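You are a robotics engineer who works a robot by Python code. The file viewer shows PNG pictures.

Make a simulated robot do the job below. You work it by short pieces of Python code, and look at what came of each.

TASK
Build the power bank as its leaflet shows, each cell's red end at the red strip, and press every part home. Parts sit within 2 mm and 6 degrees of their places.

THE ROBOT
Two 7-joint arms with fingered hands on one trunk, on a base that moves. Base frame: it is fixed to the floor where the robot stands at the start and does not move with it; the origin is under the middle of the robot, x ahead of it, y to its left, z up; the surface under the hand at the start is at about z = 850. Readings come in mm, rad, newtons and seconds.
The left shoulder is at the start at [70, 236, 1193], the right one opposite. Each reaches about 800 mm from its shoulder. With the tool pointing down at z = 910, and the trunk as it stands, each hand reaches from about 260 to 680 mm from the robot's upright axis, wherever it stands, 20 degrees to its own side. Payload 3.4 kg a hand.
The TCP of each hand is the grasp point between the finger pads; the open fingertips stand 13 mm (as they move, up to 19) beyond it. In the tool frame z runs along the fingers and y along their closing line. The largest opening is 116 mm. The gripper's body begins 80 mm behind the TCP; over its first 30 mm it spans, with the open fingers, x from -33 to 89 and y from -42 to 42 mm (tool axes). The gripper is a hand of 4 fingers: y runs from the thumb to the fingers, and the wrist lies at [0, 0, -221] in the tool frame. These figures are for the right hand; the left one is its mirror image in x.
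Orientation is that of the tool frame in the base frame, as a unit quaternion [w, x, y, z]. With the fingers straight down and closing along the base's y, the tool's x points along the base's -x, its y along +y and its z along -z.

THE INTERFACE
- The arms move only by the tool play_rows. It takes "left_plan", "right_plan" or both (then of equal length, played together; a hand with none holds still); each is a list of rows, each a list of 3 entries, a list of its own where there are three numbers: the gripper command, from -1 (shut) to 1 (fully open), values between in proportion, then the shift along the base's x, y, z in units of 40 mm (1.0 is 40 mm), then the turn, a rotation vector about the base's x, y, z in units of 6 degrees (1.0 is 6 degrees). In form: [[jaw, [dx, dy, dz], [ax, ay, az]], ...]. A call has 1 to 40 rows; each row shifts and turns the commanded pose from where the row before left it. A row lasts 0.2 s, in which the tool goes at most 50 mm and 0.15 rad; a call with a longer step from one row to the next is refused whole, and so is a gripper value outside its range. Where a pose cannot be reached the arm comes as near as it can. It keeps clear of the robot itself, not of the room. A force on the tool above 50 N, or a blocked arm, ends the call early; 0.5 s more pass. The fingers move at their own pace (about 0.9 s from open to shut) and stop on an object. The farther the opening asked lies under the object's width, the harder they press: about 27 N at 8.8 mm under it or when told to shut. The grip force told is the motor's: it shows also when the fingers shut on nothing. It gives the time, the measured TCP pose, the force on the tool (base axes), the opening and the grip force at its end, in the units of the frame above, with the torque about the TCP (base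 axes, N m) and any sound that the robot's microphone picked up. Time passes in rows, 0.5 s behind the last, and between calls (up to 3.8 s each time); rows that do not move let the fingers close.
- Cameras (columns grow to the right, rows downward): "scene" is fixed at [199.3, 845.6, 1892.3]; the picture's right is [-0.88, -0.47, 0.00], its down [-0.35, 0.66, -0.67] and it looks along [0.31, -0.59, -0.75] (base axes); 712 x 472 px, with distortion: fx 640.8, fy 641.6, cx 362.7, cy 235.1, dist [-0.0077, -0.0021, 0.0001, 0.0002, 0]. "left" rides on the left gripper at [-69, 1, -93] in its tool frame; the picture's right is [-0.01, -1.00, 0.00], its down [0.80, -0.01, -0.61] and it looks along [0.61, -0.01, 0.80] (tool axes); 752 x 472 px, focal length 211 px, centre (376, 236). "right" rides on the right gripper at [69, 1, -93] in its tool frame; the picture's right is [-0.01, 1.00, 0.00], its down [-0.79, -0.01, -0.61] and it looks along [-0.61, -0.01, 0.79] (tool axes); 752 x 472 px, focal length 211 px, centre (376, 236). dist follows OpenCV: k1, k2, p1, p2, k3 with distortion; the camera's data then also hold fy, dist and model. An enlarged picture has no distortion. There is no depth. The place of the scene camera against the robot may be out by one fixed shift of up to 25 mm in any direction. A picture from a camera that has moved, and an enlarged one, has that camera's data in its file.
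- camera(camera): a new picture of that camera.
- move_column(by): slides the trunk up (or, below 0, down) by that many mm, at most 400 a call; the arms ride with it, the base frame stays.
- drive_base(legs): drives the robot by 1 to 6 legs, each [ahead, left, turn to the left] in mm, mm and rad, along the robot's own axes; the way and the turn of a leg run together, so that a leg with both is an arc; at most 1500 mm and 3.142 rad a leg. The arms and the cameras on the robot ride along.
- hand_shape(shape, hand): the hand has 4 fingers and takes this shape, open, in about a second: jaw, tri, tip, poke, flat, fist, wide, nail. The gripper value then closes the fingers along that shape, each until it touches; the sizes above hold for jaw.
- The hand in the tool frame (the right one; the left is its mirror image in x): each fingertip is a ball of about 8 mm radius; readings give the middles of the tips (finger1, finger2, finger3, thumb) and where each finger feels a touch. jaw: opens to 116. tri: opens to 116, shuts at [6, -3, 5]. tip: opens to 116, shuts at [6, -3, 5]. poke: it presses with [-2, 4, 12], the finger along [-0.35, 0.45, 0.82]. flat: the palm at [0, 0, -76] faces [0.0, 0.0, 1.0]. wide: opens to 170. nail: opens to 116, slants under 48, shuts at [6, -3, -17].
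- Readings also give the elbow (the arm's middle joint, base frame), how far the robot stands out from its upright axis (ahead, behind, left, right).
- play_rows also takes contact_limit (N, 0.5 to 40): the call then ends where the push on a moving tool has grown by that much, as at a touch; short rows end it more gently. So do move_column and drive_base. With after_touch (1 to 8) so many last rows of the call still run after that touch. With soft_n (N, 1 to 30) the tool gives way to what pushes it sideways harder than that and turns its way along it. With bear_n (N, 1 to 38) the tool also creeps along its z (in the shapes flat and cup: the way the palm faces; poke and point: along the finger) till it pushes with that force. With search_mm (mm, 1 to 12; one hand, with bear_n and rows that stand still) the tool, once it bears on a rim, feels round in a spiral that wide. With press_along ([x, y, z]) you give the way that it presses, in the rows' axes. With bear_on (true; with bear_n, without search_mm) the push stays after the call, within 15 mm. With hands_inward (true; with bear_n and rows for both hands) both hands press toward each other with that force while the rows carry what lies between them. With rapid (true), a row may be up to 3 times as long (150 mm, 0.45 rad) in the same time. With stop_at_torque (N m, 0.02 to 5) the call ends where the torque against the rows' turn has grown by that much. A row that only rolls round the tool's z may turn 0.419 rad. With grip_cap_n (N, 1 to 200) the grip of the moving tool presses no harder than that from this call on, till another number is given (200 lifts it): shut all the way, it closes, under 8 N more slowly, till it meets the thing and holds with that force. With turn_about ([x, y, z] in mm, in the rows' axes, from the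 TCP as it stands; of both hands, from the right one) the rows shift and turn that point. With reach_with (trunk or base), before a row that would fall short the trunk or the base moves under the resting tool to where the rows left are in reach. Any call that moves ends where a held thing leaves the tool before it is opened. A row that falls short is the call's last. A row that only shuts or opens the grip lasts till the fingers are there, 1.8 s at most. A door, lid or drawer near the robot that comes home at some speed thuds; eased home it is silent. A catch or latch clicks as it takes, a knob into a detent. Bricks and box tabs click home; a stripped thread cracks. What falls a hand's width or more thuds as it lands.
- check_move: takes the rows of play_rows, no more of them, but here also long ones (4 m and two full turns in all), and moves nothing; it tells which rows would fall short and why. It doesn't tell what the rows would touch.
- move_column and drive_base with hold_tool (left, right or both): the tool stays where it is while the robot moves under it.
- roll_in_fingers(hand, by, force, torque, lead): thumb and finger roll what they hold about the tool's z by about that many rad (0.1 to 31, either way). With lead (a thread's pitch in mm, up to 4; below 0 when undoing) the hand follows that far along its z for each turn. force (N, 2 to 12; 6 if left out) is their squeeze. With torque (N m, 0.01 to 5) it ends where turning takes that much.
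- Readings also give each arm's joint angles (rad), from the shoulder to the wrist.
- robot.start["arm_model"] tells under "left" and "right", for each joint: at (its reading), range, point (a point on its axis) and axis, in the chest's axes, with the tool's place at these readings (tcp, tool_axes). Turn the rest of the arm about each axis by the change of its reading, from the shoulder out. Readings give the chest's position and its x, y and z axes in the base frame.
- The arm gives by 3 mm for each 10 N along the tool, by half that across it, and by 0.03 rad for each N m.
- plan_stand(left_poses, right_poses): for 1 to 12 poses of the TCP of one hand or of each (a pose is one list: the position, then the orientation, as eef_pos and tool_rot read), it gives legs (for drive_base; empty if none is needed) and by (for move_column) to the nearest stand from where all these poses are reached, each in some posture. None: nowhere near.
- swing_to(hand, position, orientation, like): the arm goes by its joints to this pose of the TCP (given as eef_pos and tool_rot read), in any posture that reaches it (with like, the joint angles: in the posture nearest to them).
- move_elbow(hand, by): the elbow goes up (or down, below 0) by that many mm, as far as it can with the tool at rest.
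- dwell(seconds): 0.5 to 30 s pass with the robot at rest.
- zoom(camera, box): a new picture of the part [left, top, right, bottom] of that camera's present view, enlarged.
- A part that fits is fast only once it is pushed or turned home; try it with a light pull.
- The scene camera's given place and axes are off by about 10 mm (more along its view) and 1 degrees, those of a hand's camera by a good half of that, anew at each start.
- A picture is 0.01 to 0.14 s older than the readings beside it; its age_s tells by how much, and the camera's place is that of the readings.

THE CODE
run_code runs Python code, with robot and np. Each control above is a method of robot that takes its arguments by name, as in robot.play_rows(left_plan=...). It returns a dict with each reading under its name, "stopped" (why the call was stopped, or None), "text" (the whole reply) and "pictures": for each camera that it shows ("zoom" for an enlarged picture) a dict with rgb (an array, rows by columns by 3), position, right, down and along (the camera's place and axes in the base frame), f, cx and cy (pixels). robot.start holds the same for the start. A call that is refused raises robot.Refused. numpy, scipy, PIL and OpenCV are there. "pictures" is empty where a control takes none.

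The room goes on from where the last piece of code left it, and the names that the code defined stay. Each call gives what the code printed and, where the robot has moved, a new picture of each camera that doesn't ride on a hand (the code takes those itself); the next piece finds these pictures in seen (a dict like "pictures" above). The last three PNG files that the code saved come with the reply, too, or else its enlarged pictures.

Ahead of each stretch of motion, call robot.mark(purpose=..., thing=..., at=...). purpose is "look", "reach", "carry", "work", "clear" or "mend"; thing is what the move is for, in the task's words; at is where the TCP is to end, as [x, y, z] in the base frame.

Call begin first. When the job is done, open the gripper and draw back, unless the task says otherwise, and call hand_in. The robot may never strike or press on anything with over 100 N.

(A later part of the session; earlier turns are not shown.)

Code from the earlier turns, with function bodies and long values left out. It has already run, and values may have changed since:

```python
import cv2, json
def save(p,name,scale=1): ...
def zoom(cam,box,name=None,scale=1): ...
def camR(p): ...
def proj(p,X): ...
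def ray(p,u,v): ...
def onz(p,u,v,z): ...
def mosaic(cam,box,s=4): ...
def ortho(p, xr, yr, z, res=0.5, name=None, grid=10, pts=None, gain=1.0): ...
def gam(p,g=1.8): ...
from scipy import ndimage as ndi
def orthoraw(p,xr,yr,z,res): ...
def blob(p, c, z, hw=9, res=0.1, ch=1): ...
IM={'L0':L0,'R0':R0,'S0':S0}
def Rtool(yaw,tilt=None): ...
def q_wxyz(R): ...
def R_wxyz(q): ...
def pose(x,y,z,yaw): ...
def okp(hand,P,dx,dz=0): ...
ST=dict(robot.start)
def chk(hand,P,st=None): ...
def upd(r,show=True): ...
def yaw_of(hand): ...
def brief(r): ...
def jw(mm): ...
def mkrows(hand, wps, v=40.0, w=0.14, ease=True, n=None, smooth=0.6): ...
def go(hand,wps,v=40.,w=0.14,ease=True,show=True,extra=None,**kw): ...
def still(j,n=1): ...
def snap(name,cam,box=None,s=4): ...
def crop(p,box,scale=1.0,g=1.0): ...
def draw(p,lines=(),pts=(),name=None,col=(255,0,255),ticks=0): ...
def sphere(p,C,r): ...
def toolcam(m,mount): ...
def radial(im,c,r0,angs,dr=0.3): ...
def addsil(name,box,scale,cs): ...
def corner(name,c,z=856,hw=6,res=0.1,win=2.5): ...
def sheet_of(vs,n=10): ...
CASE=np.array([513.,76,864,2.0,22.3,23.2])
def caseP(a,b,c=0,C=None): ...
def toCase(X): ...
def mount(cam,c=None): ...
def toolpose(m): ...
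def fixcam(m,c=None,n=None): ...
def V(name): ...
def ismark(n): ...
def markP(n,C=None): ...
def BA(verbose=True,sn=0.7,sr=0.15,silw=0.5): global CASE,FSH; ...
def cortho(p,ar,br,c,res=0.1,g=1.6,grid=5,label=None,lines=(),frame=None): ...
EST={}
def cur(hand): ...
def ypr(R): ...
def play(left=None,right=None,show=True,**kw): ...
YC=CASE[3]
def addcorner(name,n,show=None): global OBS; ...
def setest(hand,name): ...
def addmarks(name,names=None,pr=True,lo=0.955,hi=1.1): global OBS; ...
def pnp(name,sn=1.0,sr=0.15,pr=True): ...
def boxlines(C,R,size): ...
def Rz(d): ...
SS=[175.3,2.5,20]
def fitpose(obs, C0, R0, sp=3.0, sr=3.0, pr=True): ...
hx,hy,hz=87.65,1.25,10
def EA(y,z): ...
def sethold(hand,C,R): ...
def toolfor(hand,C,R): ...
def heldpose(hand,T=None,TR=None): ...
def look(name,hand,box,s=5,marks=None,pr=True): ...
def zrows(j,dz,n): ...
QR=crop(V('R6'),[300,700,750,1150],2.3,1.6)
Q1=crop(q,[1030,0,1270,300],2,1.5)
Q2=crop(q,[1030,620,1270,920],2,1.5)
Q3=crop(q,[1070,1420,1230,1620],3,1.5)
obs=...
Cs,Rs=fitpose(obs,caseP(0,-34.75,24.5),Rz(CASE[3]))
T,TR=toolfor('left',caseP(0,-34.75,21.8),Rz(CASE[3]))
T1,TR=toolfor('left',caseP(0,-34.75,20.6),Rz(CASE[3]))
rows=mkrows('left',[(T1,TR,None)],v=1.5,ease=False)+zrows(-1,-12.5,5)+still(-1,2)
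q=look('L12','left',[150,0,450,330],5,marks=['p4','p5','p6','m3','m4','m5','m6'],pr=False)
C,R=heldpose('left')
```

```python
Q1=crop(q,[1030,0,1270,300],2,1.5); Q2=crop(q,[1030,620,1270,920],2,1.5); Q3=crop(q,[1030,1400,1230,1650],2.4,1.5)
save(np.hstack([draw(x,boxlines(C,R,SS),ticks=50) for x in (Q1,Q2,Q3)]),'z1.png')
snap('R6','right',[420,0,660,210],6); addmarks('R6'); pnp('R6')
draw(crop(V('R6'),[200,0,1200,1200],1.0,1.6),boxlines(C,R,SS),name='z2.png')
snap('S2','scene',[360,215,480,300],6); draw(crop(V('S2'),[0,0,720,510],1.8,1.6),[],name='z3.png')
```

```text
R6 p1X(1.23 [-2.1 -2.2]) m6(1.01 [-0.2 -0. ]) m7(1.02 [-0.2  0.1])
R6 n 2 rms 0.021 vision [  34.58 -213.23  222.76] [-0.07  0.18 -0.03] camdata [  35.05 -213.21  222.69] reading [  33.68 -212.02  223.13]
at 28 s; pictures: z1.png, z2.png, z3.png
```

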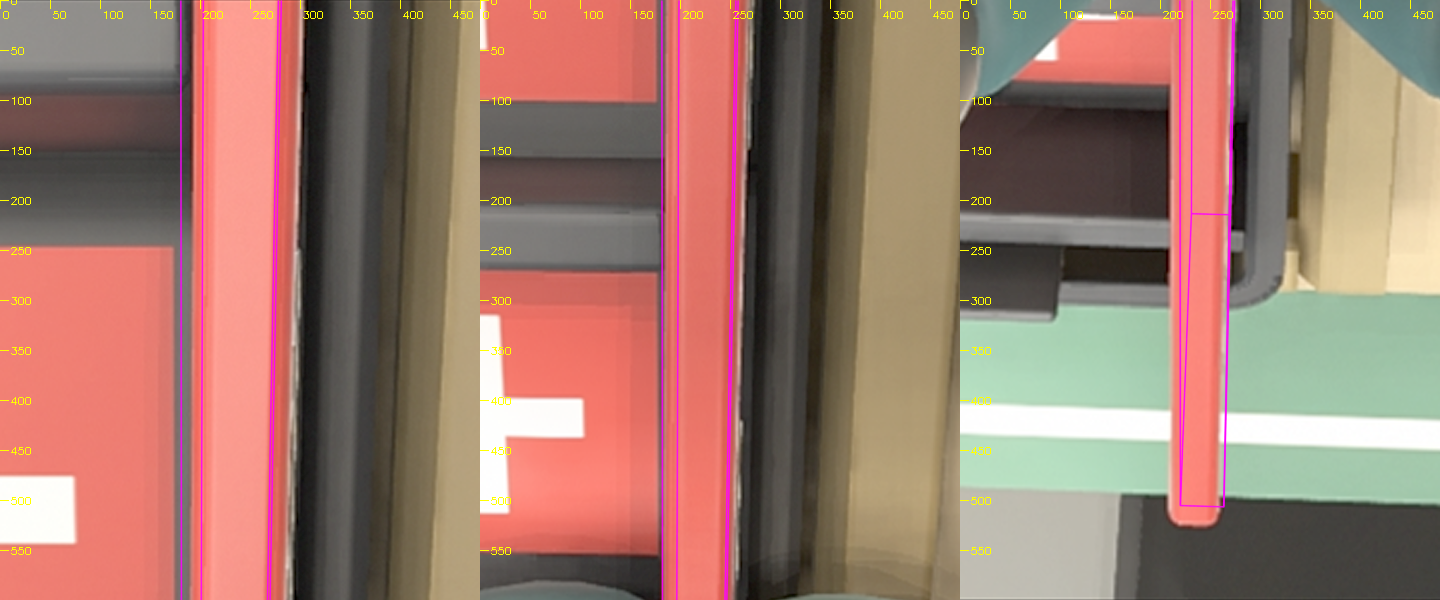

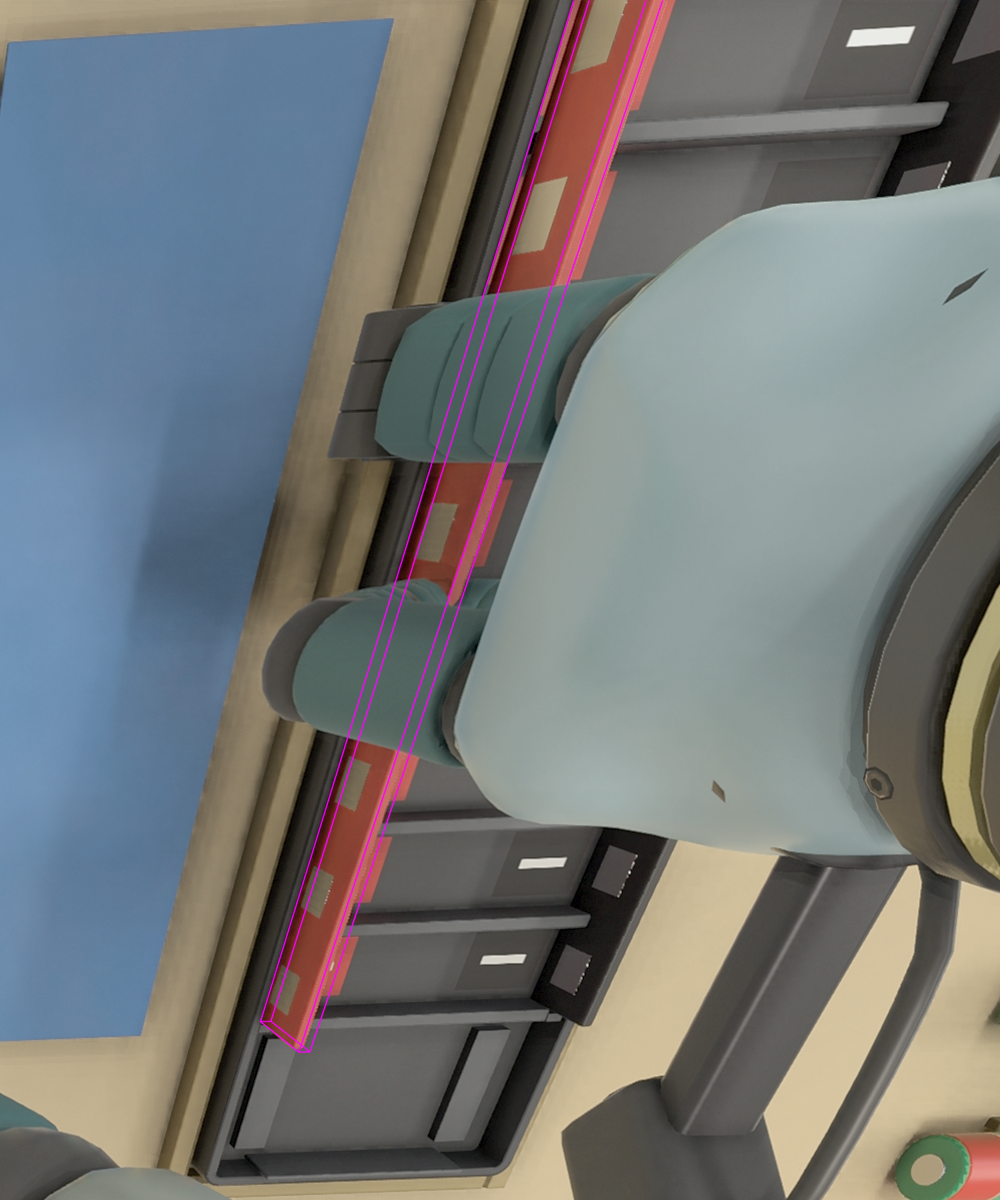

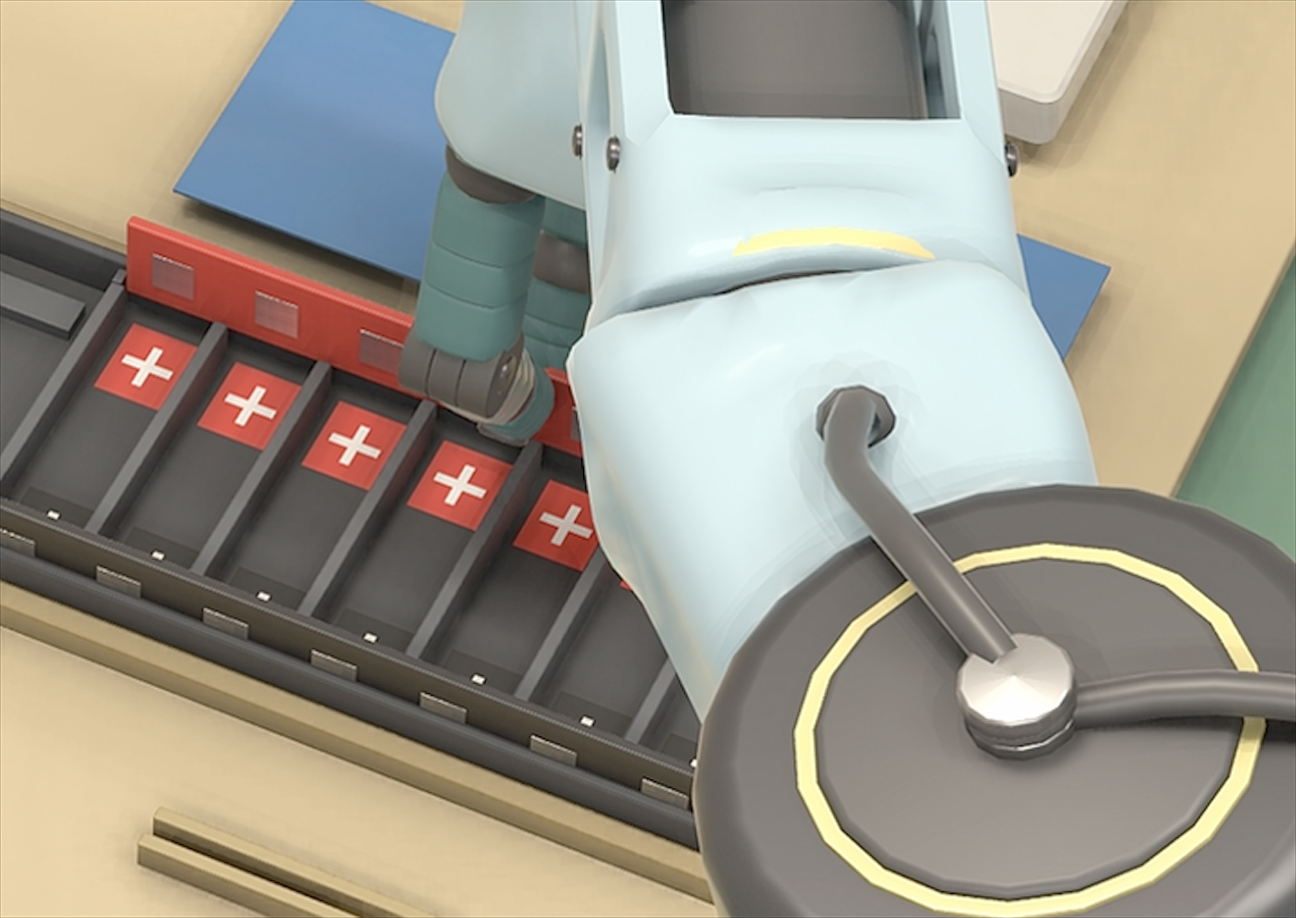

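```python
def cvec(a,b,c): return caseP(a,b,c)-caseP(0,0,0)
def row(j,d,rot=(0,0,0)): return [float(j),[float(x)/40 for x in d],[float(x)/6 for x in rot]]
robot.mark(purpose='mend',thing='red strip',at=caseP(-14.5,-36.3,19).tolist())
r=play(left=[row(-1,cvec(0.3,-0.5,1.0),(0,0,0.15)),row(-1,cvec(0.2,-0.4,-0.3),(0,0,0.1))]+zrows(-1,-10,5)+still(-1,2),contact_limit=5)
q=look('L13','left',[150,0,450,330],5,marks=['p4','p5','p6','m3','m4','m5','m6'],pr=False)
C,R=heldpose('left'); print('bottom ends',np.round(toCase(C+R.apply([[-hx,0,-hz],[hx,0,-hz]])),2),np.round((Rz(-CASE[3])*R).as_euler('ZYX',degrees=True),2))
draw(crop(q,[700,0,1400,1650],0.6,1.5),boxlines(caseP(0,-34.75,10),Rz(CASE[3]),SS),name='z1.png')
```

```text
t=30.5 stopped=stopped in row 8 (left hand): the force on the tool changed by as much as was asked; the commanded pose now lies on the row's line, as far along as the tool got
  left pos [499.6, 42.3, 881.9] ypr [2.18 0.29 2.64] F [0.3, 0.9, 1.3] M [0.0, -0.04, 0.01] open 0.5 grip 27.1 elbow [331.2, 287.2, 1123.0]
  * left_touch : [[-17.8, 3.1, 3.5], [19.6, 2.2, 4.0], [19.5, 0.9, 3.9], [-17.7, -1.0, 4.5]]
  * left joints allow a turn about the tool's z of : [2.443, -3.84]
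  * stopped in row 8 (left hand) : the force on the tool changed by as much as was asked; the commanded pose now lies on the row's line, as far along as the tool got
  est left [499.6  42.3 881.9] case [-13.8 -36.7  20.4] reading in case [-13.8 -36.7  20.4]
L13 n 7 rms 0.023 vision [-14.83 -36.46  20.93] [1.99 0.35 2.58] camdata [-14.68 -36.55  20.89] reading [-13.76 -36.73  20.43]
bottom ends [[-87.2  -35.78   2.15]
 [ 88.1  -34.34   2.04]] [0.47 0.04 0.31]
at 30 s; pictures: scene, z1.png
```

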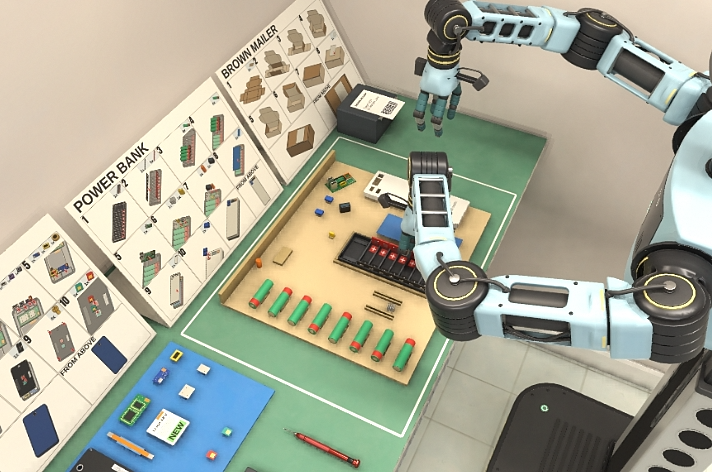

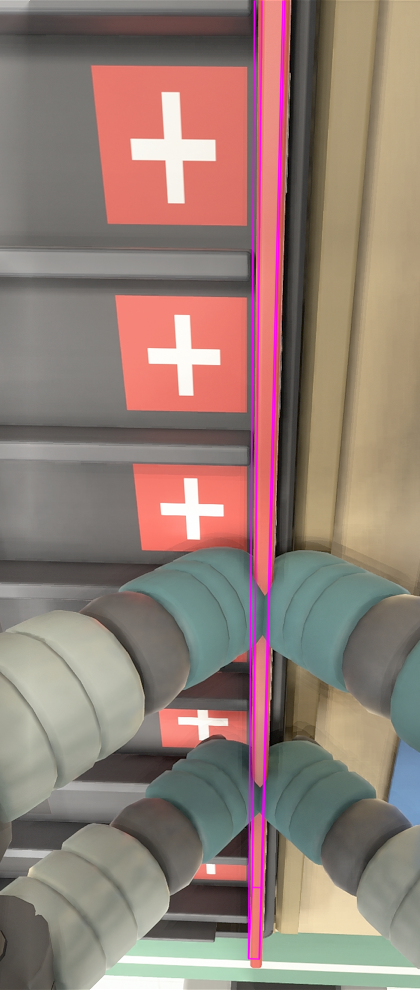

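```python
robot.mark(purpose='work',thing='red strip',at=caseP(-14.8,-36.2,18.5).tolist())
r=play(left=zrows(-1,-7,4)+still(-1,2),contact_limit=12)
q=look('L13','left',[150,0,450,330],5,marks=['p4','p5','p6','m3','m4','m5','m6'],pr=False)
C,R=heldpose('left'); print('bottom ends',np.round(toCase(C+R.apply([[-hx,0,-hz],[hx,0,-hz]])),2),np.round((Rz(-CASE[3])*R).as_euler('ZYX',degrees=True),2))
draw(crop(q,[700,0,1400,1650],0.6,1.5),boxlines(caseP(0,-34.75,10),Rz(CASE[3]),SS),name='z1.png')
snap('R6','right',[420,0,660,210],6); addmarks('R6'); pnp('R6')
draw(crop(V('R6'),[200,0,1200,1200],1.0,1.6),boxlines(caseP(0,-34.75,10),Rz(CASE[3]),SS),name='z2.png')
```

```text
t=32.1 stopped=stopped in row 5 (left hand): the force on the tool changed by as much as was asked; the commanded pose now lies on the row's line, as far along as the tool got
  left pos [500.1, 42.2, 881.6] ypr [2.18 0.06 2.75] F [-0.6, 1.3, 2.1] M [0.03, 0.0, 0.05] open 0.6 grip 27.7 elbow [328.9, 288.4, 1123.5]
  * left_touch : [[-18.5, 2.7, 3.4], [19.1, 3.1, 4.3], [19.3, -0.7, 3.7], [-18.0, -0.5, 4.0]]
  * left joints allow a turn about the tool's z of : [2.443, -3.84]
  * stopped in row 5 (left hand) : the force on the tool changed by as much as was asked; the commanded pose now lies on the row's line, as far along as the tool got
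  est left [500.1  42.2 881.6] case [-13.3 -36.8  20.1] reading in case [-13.3 -36.8  20.1]
L13 n 6 rms 0.026 vision [-14.55 -36.47  20.58] [ 2.13 -0.01  2.73] camdata [-15.11 -36.03  19.28] reading [-13.27 -36.85  20.13]
bottom ends [[-86.8  -35.91   1.35]
 [ 88.49 -34.04   2.36]] [ 0.61 -0.33  0.46]
R6 p0X(0.20 [0.2 2.6]) p1X(0.20 [0.2 2.6]) p2X(3.31 [ 1.1 10.1]) p4X(3.41 [-0.7  9.7]) p5X(0.20 [0.1 2.7]) p6X(0.20 [0.1 2.7]) p7X(0.20 [0.1 2.7]) m1X(0.25 [-0.3 -1.2]) m6(1.00 [ 0.2 -0.6]) m7(1.02 [ 0.2 -0.5])
R6 n 2 rms 0.012 vision [  34.02 -212.72  223.12] [-0.04  0.15 -0.01] camdata [  34.61 -213.02  223.03] reading [  33.19 -211.81  223.43]
at 32 s; pictures: scene, z1.png, z2.png
```

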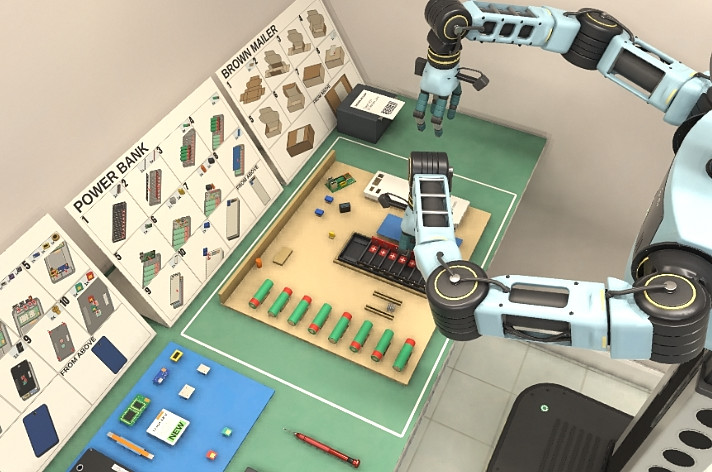

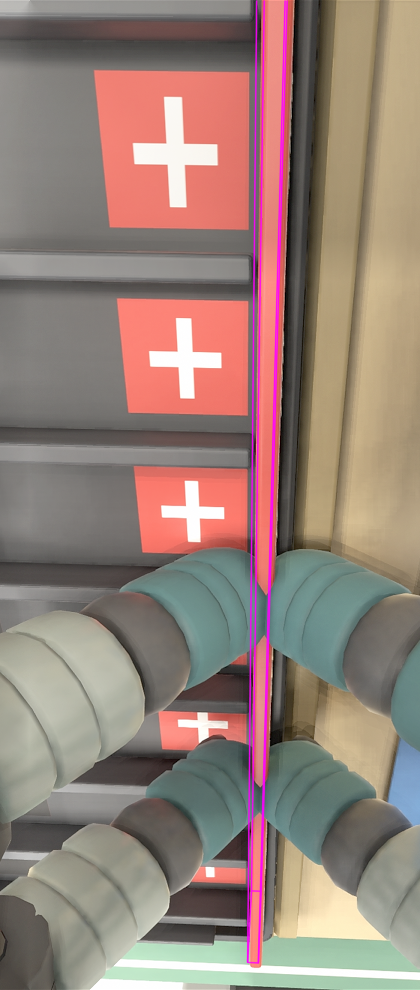

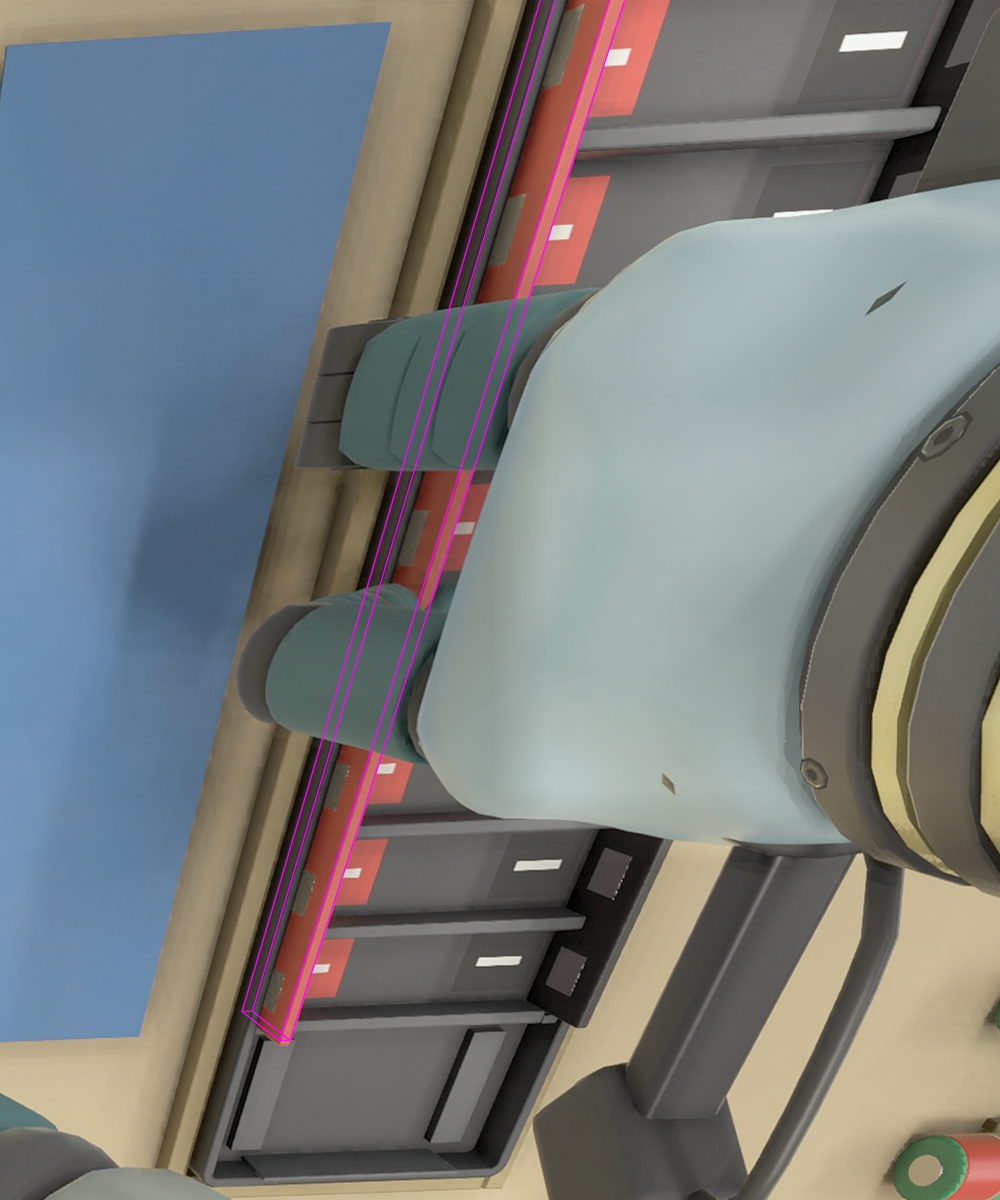

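```python
r=play(left=still(jw(12),1))
p0=cur('left')[0]; P=caseP(-3,-34.75+14,35.5)
robot.mark(purpose='work',thing='red strip',at=caseP(-3,-20.75,32).tolist())
go('left',[(p0+[0,0,14],None,None),(P,YC,None)],v=10,extra=still(jw(12)))
print(ST['left_fingertips'])
q=look('L14','left',[150,0,500,330],5,marks=['p4','p5','p6','m3','m4','m5','m6'],pr=False)
draw(crop(q,[300,0,1700,1650],0.6,1.5),boxlines(caseP(0,-34.75,10),Rz(CASE[3]),SS),name='z1.png')
```

```text
t=33.5 stopped=None
  left pos [500.0, 42.3, 881.1] ypr [2.06 0.07 2.75] F [-0.8, 0.5, 1.3] M [0.03, -0.03, -0.01] open 10.0 grip 0.1 elbow [328.9, 288.4, 1123.5]
  * left_mean force : [-0.36, -0.25, 1.73]
  * left_touch : [[-14.0, 13.0, 13.6], None, None, None]
  * right_mean force : [0.01, 0.22, 0.12]
  * left joints allow a turn about the tool's z of : [2.443, -3.84]
  est left [498.8  42.5 882.1] case [-14.6 -36.5  20.6] reading in case [-13.4 -36.7  19.6]
t=34.9 stopped=None
  left pos [510.0, 57.1, 895.3] ypr [ 2.18  0.   -0.11] F [-0.4, 0.1, -0.1] M [0.02, 0.0, 0.0] open 11.9 grip 0.1 elbow [326.3, 305.1, 1129.3]
  * left joints allow a turn about the tool's z of : [2.443, -3.84]
  est left [509.8  58.6 897. ] case [ -3.  -20.7  35.5] reading in case [ -2.9 -22.3  33.8]
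[[-19.0, 14.0, 3.9], [18.6, 13.0, 3.6], [19.0, -14.2, 5.2], [-18.1, -14.0, 5.3]]
L14 n 6 rms 0.023 vision [ -2.92 -21.97  34.04] [ 2.02  0.17 -0.23] camdata [ -3.   -22.02  34.6 ] reading [ -2.87 -22.29  33.83]
at 35 s; pictures: scene, z1.png
```

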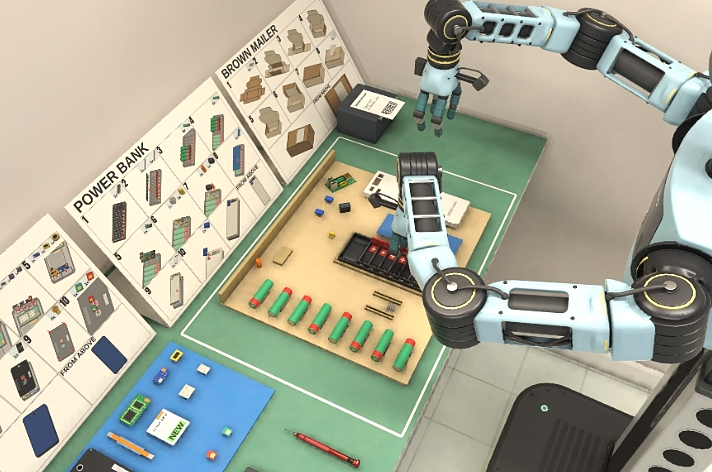

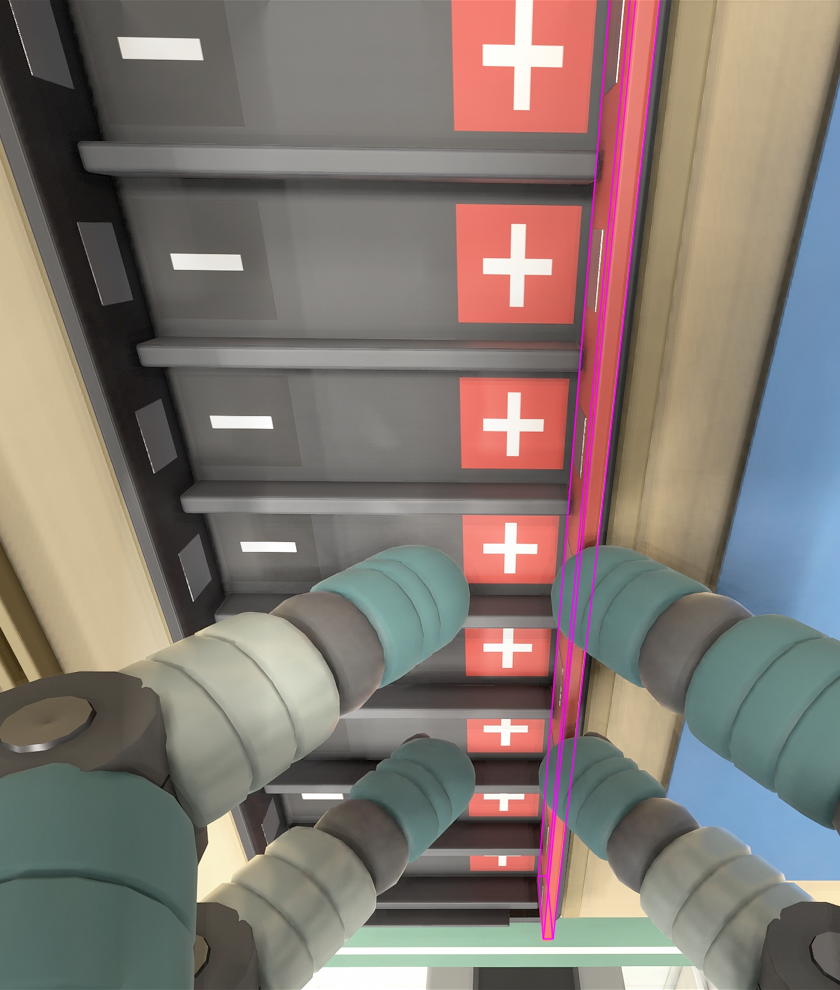

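```python
r=play(left=[row(jw(12),cvec(0,0.9,-0.8))]+zrows(jw(12),-6,4)+still(jw(12),2),contact_limit=9)
save(robot.camera(camera='left')['pictures']['left'],'l.png')
```

```text
t=36.5 stopped=None
  left pos [510.8, 59.5, 893.2] ypr [ 2.06 -0.11 -0.46] F [-0.2, -1.3, 8.4] M [-0.14, -0.05, -0.03] open 12.2 grip 0.0 elbow [328.9, 307.1, 1125.3]
  * left_mean force : [0.43, -0.43, 7.35]
  * left_touch : [None, None, [19.4, -13.7, 11.8], [-17.0, -13.9, 11.6]]
  * right_mean force : [0.2, 0.13, -0.04]
  * left joints allow a turn about the tool's z of : [2.443, -3.84]
  * heard : snap
  est left [510.8  59.5 893.2] case [ -2.  -19.9  31.7] reading in case [ -2.  -19.9  31.7]
at 37 s; pictures: scene, l.png
```

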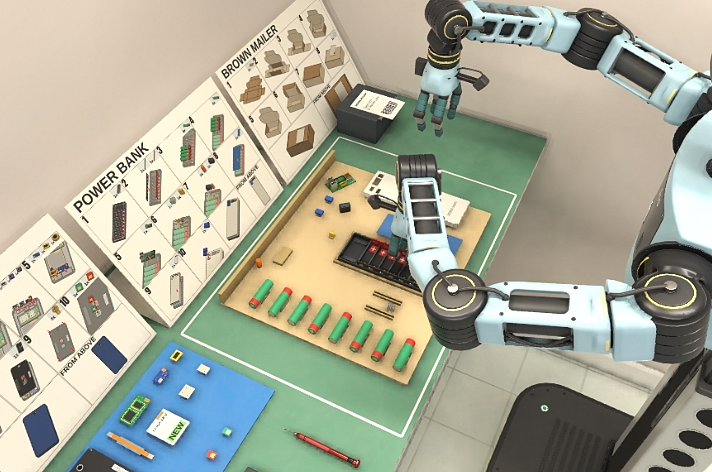

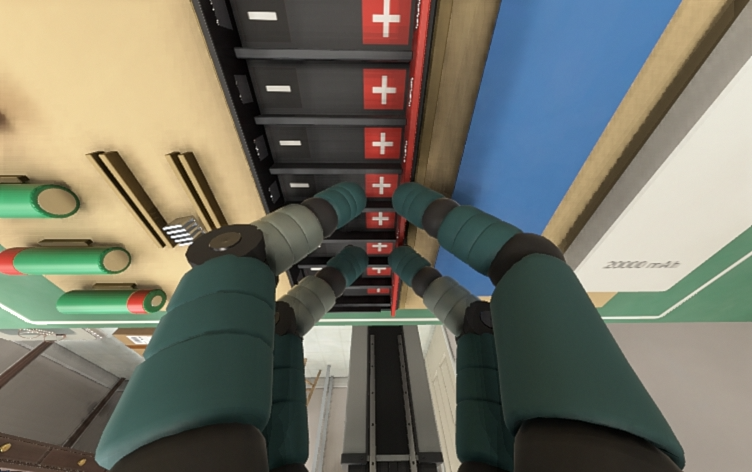

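```python
EST['left']=(caseP(-2.9,-21.1,27.3),EST['left'][1])
def cyl(C,R,r,L,n=40,lines=0):
    t=np.linspace(0,2*np.pi,n); out=[]
    for s in (-1,1): out.append(C+R.apply(np.c_[r*np.cos(t),np.full(n,s*L/2),r*np.sin(t)]))
    return out
cz=6.1
ims=[cortho(V(k),[-115,250],[145,245],cz,0.3,g=1.2,grid=10,label=k) for k in ('L0','L1','R1','S1')]
save(np.hstack(ims),'z1.png')
```

```text
at 37 s; pictures: z1.png
```

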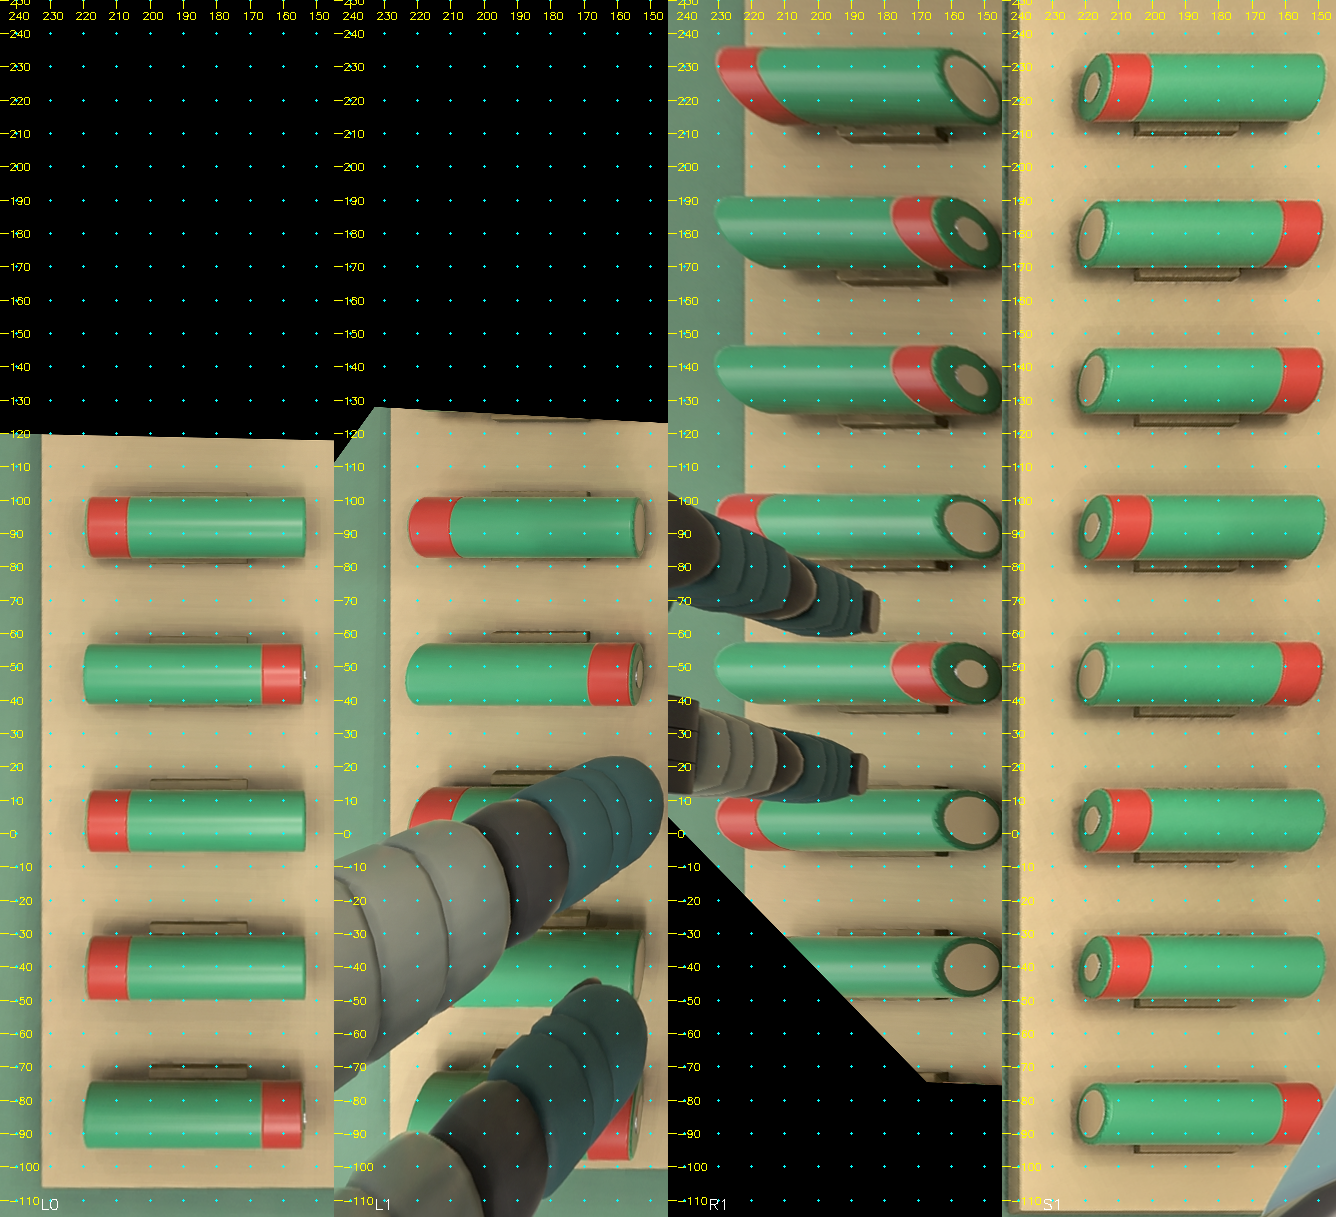

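```python
CASE0=CASE.copy()
def trayP(a,b,c): return caseP(a,b,c,CASE0)
YA=CASE0[3]+90; YB=CASE0[3]-90
CELLA=[-84+44*i for i in range(8)]; CELLB=185.7
G=trayP(CELLA[0],CELLB,6.1+9.3)
robot.mark(purpose='reach',thing='cell 1',at=G.tolist())
p0=cur('left')[0]
rows=mkrows('left',[(p0+[0,0,24],None,None),(G+[0,0,40],YA,jw(27)),(G,YA,None)],v=30,w=0.14)+still(jw(27))
print(len(rows), robot.check_move(left_plan=rows)['text'].split('\n')[0])
play(left=rows)
m=snap('L15','left',[176,0,576,330],4); save(gam(m,1.2),'l.png',0.7)
```

```text
16 every row is in reach
t=40.1 stopped=None
  left pos [423.7, 265.4, 877.9] ypr [91.62  0.32  0.33] F [0.7, 0.8, 0.3] M [0.01, 0.02, -0.01] open 26.9 grip 0.1 elbow [196.2, 472.5, 1132.0]
  * left joints allow a turn about the tool's z of : [3.84, -2.094]
  est left [421.9 262.3 876.9] case [-84.  185.7  15.4] reading in case [-82.1 188.8  16.4]
at 40 s; pictures: scene, l.png
```

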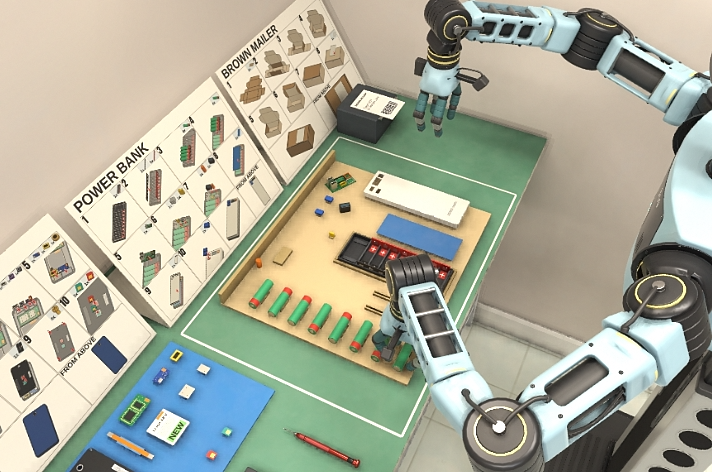

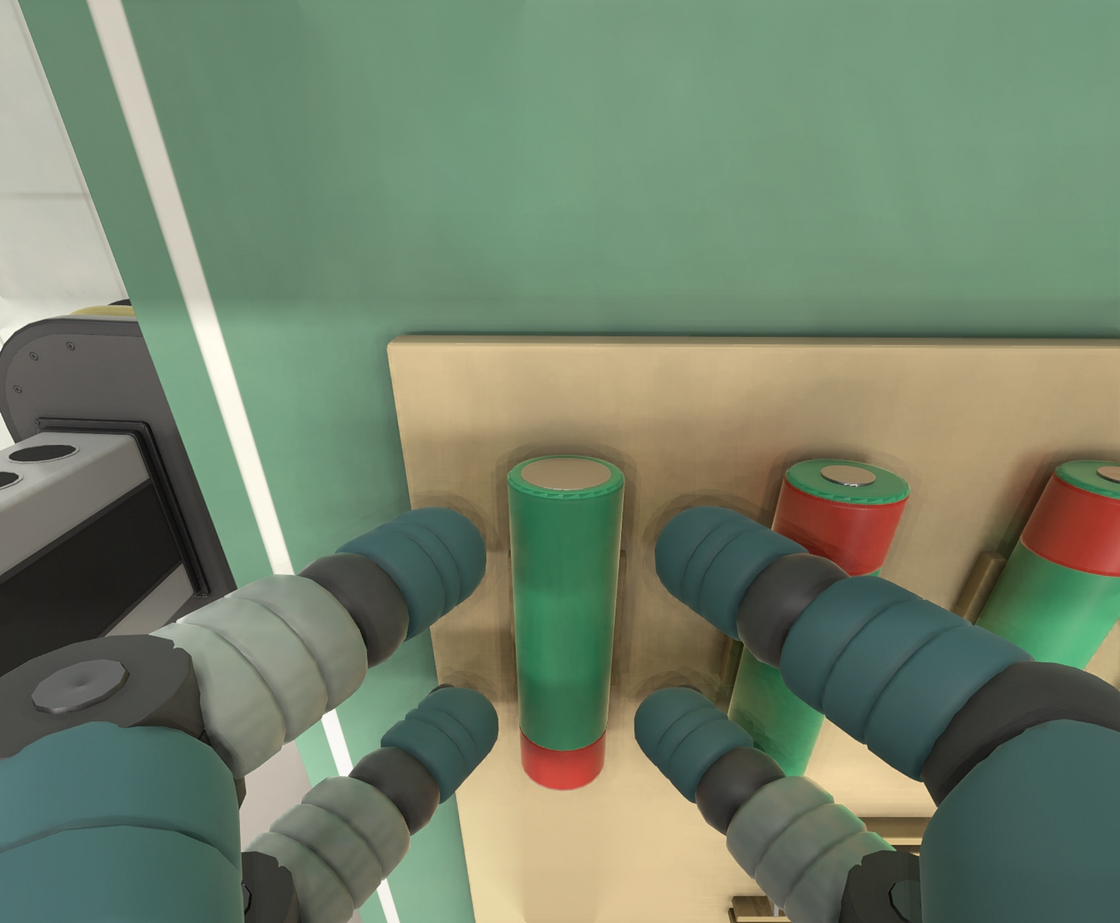

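```python
def TV(name):
    m=IM[name]; return toolcam(m,mount(m['cam']))
def samp(q,X):
    uv=proj(q,X).astype(np.float32)-0.5
    if uv.ndim==2: return cv2.remap(q['rgb'],uv[None,:,0],uv[None,:,1],cv2.INTER_LINEAR)[0].astype(float)
    return cv2.remap(q['rgb'],uv[...,0],uv[...,1],cv2.INTER_LINEAR).astype(float)
CR=9.05
def cellfit(name,out=None,z0=9.3):
    q=TV(name); c=q['position']
    # disc: image of plane z=z0 near the near end
    xs=np.arange(-46,-20,0.1); ys=np.arange(-14,14,0.1); Y,X=np.meshgrid(ys,xs)
    im=samp(q,np.stack([X,Y,np.full_like(X,z0)],-1))
    green=(im[...,1]>im[...,0]*1.25)
    green=ndi.binary_closing(green,iterations=2)
    holes=ndi.binary_fill_holes(green)&~green
    holes&=~(im[...,0]>im[...,1]*1.7)
    lab,n=ndi.label(ndi.binary_opening(holes,iterations=3))
    if n==0: print('no disc'); save(im.astype(np.uint8),'z1.png',3); return None
    k=np.argmax(ndi.sum(holes,lab,range(1,n+1)))+1; mm=lab==k
    yy=Y[mm]; wd=yy.max()-yy.min(); yc=(yy.max()+yy.min())/2
    col=mm[:,np.argmin(abs(ys-yc))]; x1,x2=xs[col].min(),xs[col].max()
    t1,t2=(x1-c[0])/(z0-c[2]),(x2-c[0])/(z0-c[2]); tn=2/(1/t1+1/t2)
    plus=wd<11
    # far end: top arc
    xs2=np.arange(20,48,0.05); pr=np.mean([samp(q,np.c_[xs2,np.full_like(xs2,yc+d),np.full_like(xs2,z0-CR)]) for d in (-.6,0,.6)],0)
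    ch=ndi.gaussian_filter1d(pr/pr.sum(1,keepdims=True),3,axis=0); g=np.linalg.norm(np.gradient(ch,axis=0),axis=1); g[xs2<27.5]=0
    xf=xs2[np.argmax(g)]; tf=(xf-c[0])/(z0-CR-c[2])
    Lv=64.75 if plus else 64.2   # from the disc to the far rim
    # xn=c0+tn*h ; xn+Lv=c0+tf*(h-CR+0.2)
    h=(Lv+tf*(CR-0.2))/(tf-tn); xn=c[0]+tn*h; z=c[2]+h
    y=c[1]+(yc-c[1])*h/(z0-c[2]); C=np.array([xn+32.5,y,z])
    print('cell in tool',np.round(C,2),'near end','+' if plus else '-','disc %.1f'%wd)
    if out: draw(crop(q,[q['cx']-250,q['cy']-380,q['cx']+350,q['cy']+280],1.0,1.2),cyl(C,Rz(90),CR,65),name=out)
    return C,plus
C,plus=cellfit('L15','z1.png')
q=V('L15'); print('camdata',np.round(toCase(q['T']),2), 'cell by camdata',np.round(toCase(q['T']+q['TR'].apply(C)),2))
```

```text
cell in tool [ 2.04  0.92 10.42] near end - disc 13.9
camdata [-83.6  187.79  16.3 ] cell by camdata [-84.61 185.72   5.9 ]
at 40 s; pictures: z1.png
```

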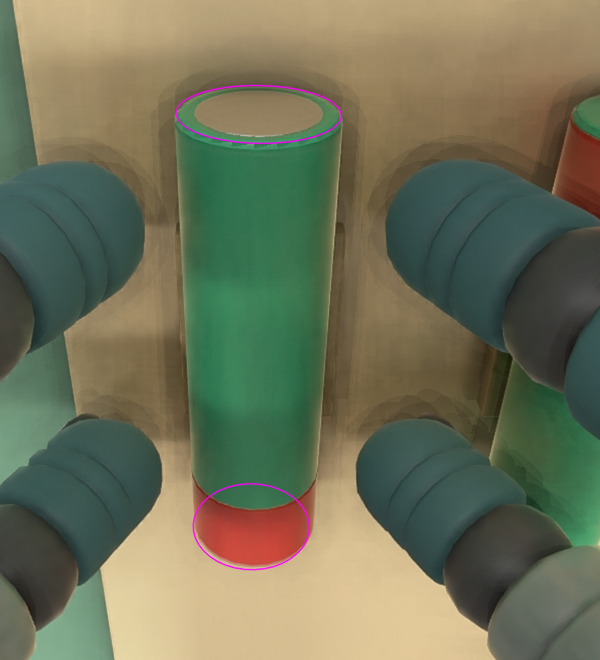

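```python
def est_from_cell(i,C,R=None):
    R=R or cur('left')[1]; EST['left']=(trayP(CELLA[i],CELLB,6.1)-R.apply(C),R)
est_from_cell(0,C,V('L15')['TR'])
JG=jw(13)
go('left',[(trayP(CELLA[0],CELLB,6.1+8.8),YA,jw(22))],v=3,extra=still(JG,1))
print(ST['left_fingertips'])
snap('c','left',[310,130,455,310],5); C,plus=cellfit('c','z1.png')
```

```text
t=42.1 stopped=None
  left pos [421.9, 263.1, 881.5] ypr [ 9.211e+01  1.000e-02 -3.200e-01] F [0.4, 0.5, 11.2] M [0.02, -0.02, 0.04] open 16.4 grip 5.4 elbow [200.3, 472.6, 1134.1]
  * left_touch : [[-17.9, 4.6, 7.9], [21.1, 5.7, 7.5], [16.4, -6.4, 7.9], [-20.0, -7.2, 7.6]]
  * left joints allow a turn about the tool's z of : [3.84, -2.094]
  est left [421.9 263.1 881.5] case [-84.  186.6  20. ] reading in case [-84.  186.6  20. ]
[[-19.6, 6.3, 0.7], [18.8, 6.9, 1.0], [19.1, -9.1, 1.9], [-19.2, -9.0, 0.9]]
no disc
Traceback (most recent call last):
  File "code52", line 8, in <module>
    snap('c','left',[310,130,455,310],5); C,plus=cellfit('c','z1.png')
                                          ^^^^^^
TypeError: cannot unpack non-iterable NoneType object
at 42 s; pictures: scene, z1.png
```

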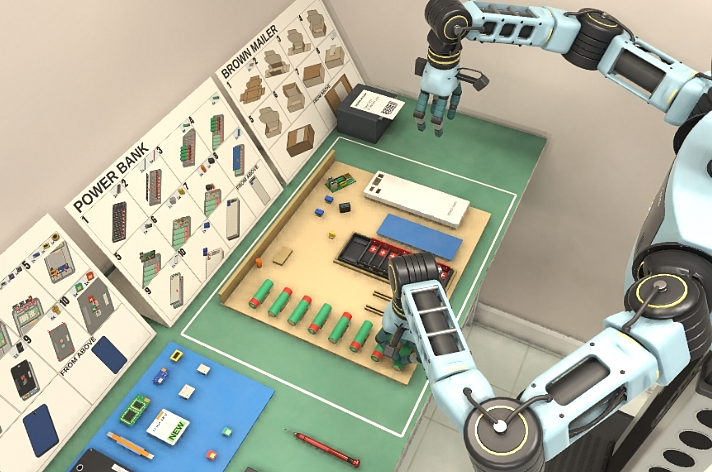

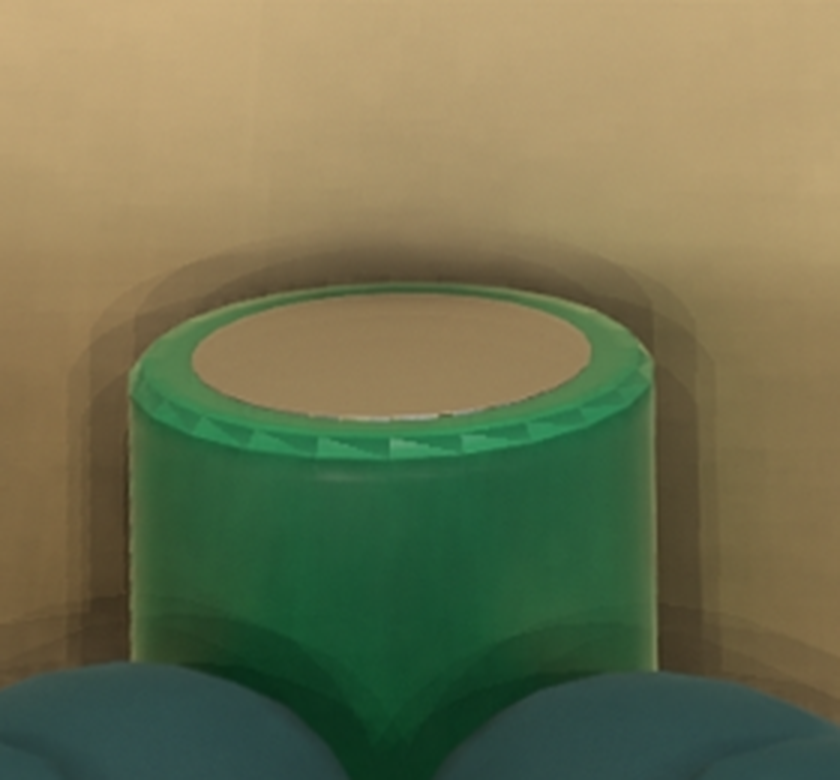

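```python
robot.mark(purpose='mend',thing='cell 1',at=trayP(CELLA[0],CELLB,10.8).tolist())
EST['left']=(trayP(CELLA[0],CELLB,6.1+8.8),Rtool(YA))
r=play(left=still(jw(25),1)+zrows(jw(25),-4.1,2)+still(jw(25),1))
print(ST['left_fingertips'])
def cellfit(name,out=None,z0=5):
    q=TV(name); c=q['position']
    xs=np.arange(-46,-20,0.1); ys=np.arange(-14,14,0.1); Y,X=np.meshgrid(ys,xs)
    im=ndi.gaussian_filter(samp(q,np.stack([X,Y,np.full_like(X,z0)],-1)),(1,1,0))
    green=(im[...,1]>im[...,0]*1.04)
    green=ndi.binary_closing(green,iterations=2)
    holes=ndi.binary_fill_holes(green)&~green
    holes&=~(im[...,0]>im[...,1]*1.7)
    lab,n=ndi.label(ndi.binary_opening(holes,iterations=3))
    if n==0: print('no disc'); save(im.astype(np.uint8),'z1.png',3); return None,None
    k=np.argmax(ndi.sum(holes,lab,range(1,n+1)))+1; mm=lab==k
    yy=Y[mm]; wd=yy.max()-yy.min(); yc=(yy.max()+yy.min())/2
    col=mm[:,np.argmin(abs(ys-yc))]; x1,x2=xs[col].min(),xs[col].max()
    t1,t2=(x1-c[0])/(z0-c[2]),(x2-c[0])/(z0-c[2]); tn=2/(1/t1+1/t2)
    plus=wd<11
    xs2=np.arange(20,44,0.05); pr=np.mean([samp(q,np.c_[xs2,np.full_like(xs2,yc+d),np.full_like(xs2,z0-CR)]) for d in (-.6,0,.6)],0)
    ch=ndi.gaussian_filter1d(pr/pr.sum(1,keepdims=True),3,axis=0); g=np.linalg.norm(np.gradient(ch,axis=0),axis=1); g[xs2<27.5]=0
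    xf=xs2[np.argmax(g)]; tf=(xf-c[0])/(z0-CR-c[2])
    Lv=64.75 if plus else 64.2
    h=(Lv+tf*(CR-0.2))/(tf-tn); xn=c[0]+tn*h; z=c[2]+h
    y=c[1]+(yc-c[1])*h/(z0-c[2]); C=np.array([xn+32.5,y,z])
    print('cell in tool',np.round(C,2),'near end','+' if plus else '-','disc %.1f'%wd)
    if out: draw(crop(q,[q['cx']-300,q['cy']-480,q['cx']+400,q['cy']+350],0.8,1.2),cyl(C,Rz(90),CR,65),name=out)
    return C,plus
snap('c','left',[310,130,455,310],5); C,plus=cellfit('c','z1.png')
```

```text
t=44.6 stopped=None
  left pos [421.1, 263.6, 871.8] ypr [ 9.227e+01 -8.000e-02 -8.000e-02] F [0.2, 0.7, 1.1] M [0.05, 0.05, 0.02] open 26.0 grip 0.0 elbow [198.3, 470.9, 1130.1]
  * left_touch : [[-18.6, 22.1, 13.3], None, None, None]
  * left joints allow a turn about the tool's z of : [3.84, -2.094]
  est left [421.9 262.3 872.3] case [-84.  185.7  10.8] reading in case [-84.8 187.1  10.3]
[[-18.4, 19.4, 4.5], [18.8, 20.3, 3.5], [18.5, -21.0, 4.4], [-18.1, -19.4, 4.1]]
cell in tool [ 0.16 -1.93  4.72] near end - disc 13.9
at 45 s; pictures: scene, z1.png
```

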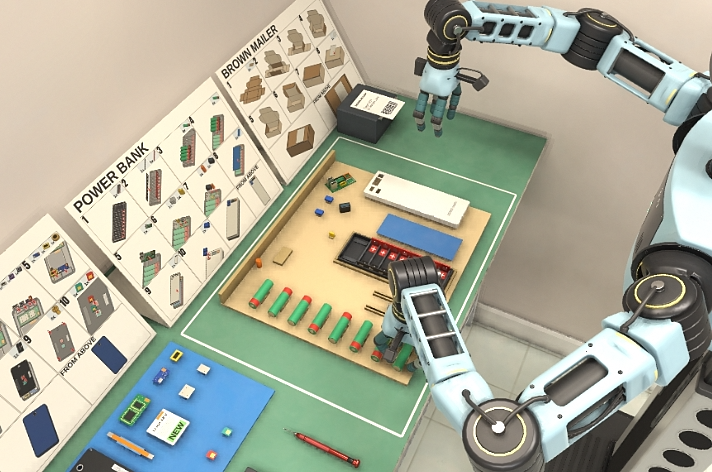

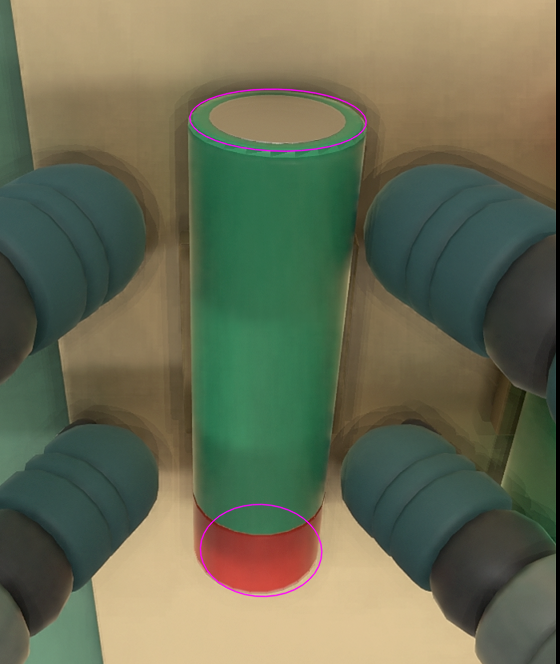

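```python
r=play(left=[row(jw(21),cvec(1.3,0,0.3))]+still(-1,1),grip_cap_n=8)
print(ST['left_fingertips'])
snap('c','left',[310,130,455,310],5); C,plus=cellfit('c','z1.png')
```

```text
t=46.0 stopped=None
  left pos [421.7, 262.9, 871.3] ypr [ 9.227e+01  8.000e-02 -8.000e-02] F [0.1, 0.1, 0.1] M [-0.02, 0.0, 0.01] open 20.2 grip 8.1 elbow [198.6, 469.4, 1131.3]
  * left_touch : [[-18.3, 7.5, 3.2], [19.7, 8.9, 4.9], [18.0, -8.4, 2.5], [-19.3, -9.6, 3.3]]
  * left joints allow a turn about the tool's z of : [3.84, -2.094]
  est left [423.2 262.3 872.6] case [-82.7 185.7  11.1] reading in case [-84.2 186.4   9.8]
[[-19.8, 14.1, 4.0], [18.8, 15.6, 4.2], [19.1, -14.9, 4.4], [-17.6, -16.0, 3.1]]
cell in tool [ 0.32 -1.59  4.77] near end - disc 14.0
at 46 s; pictures: scene, z1.png
```

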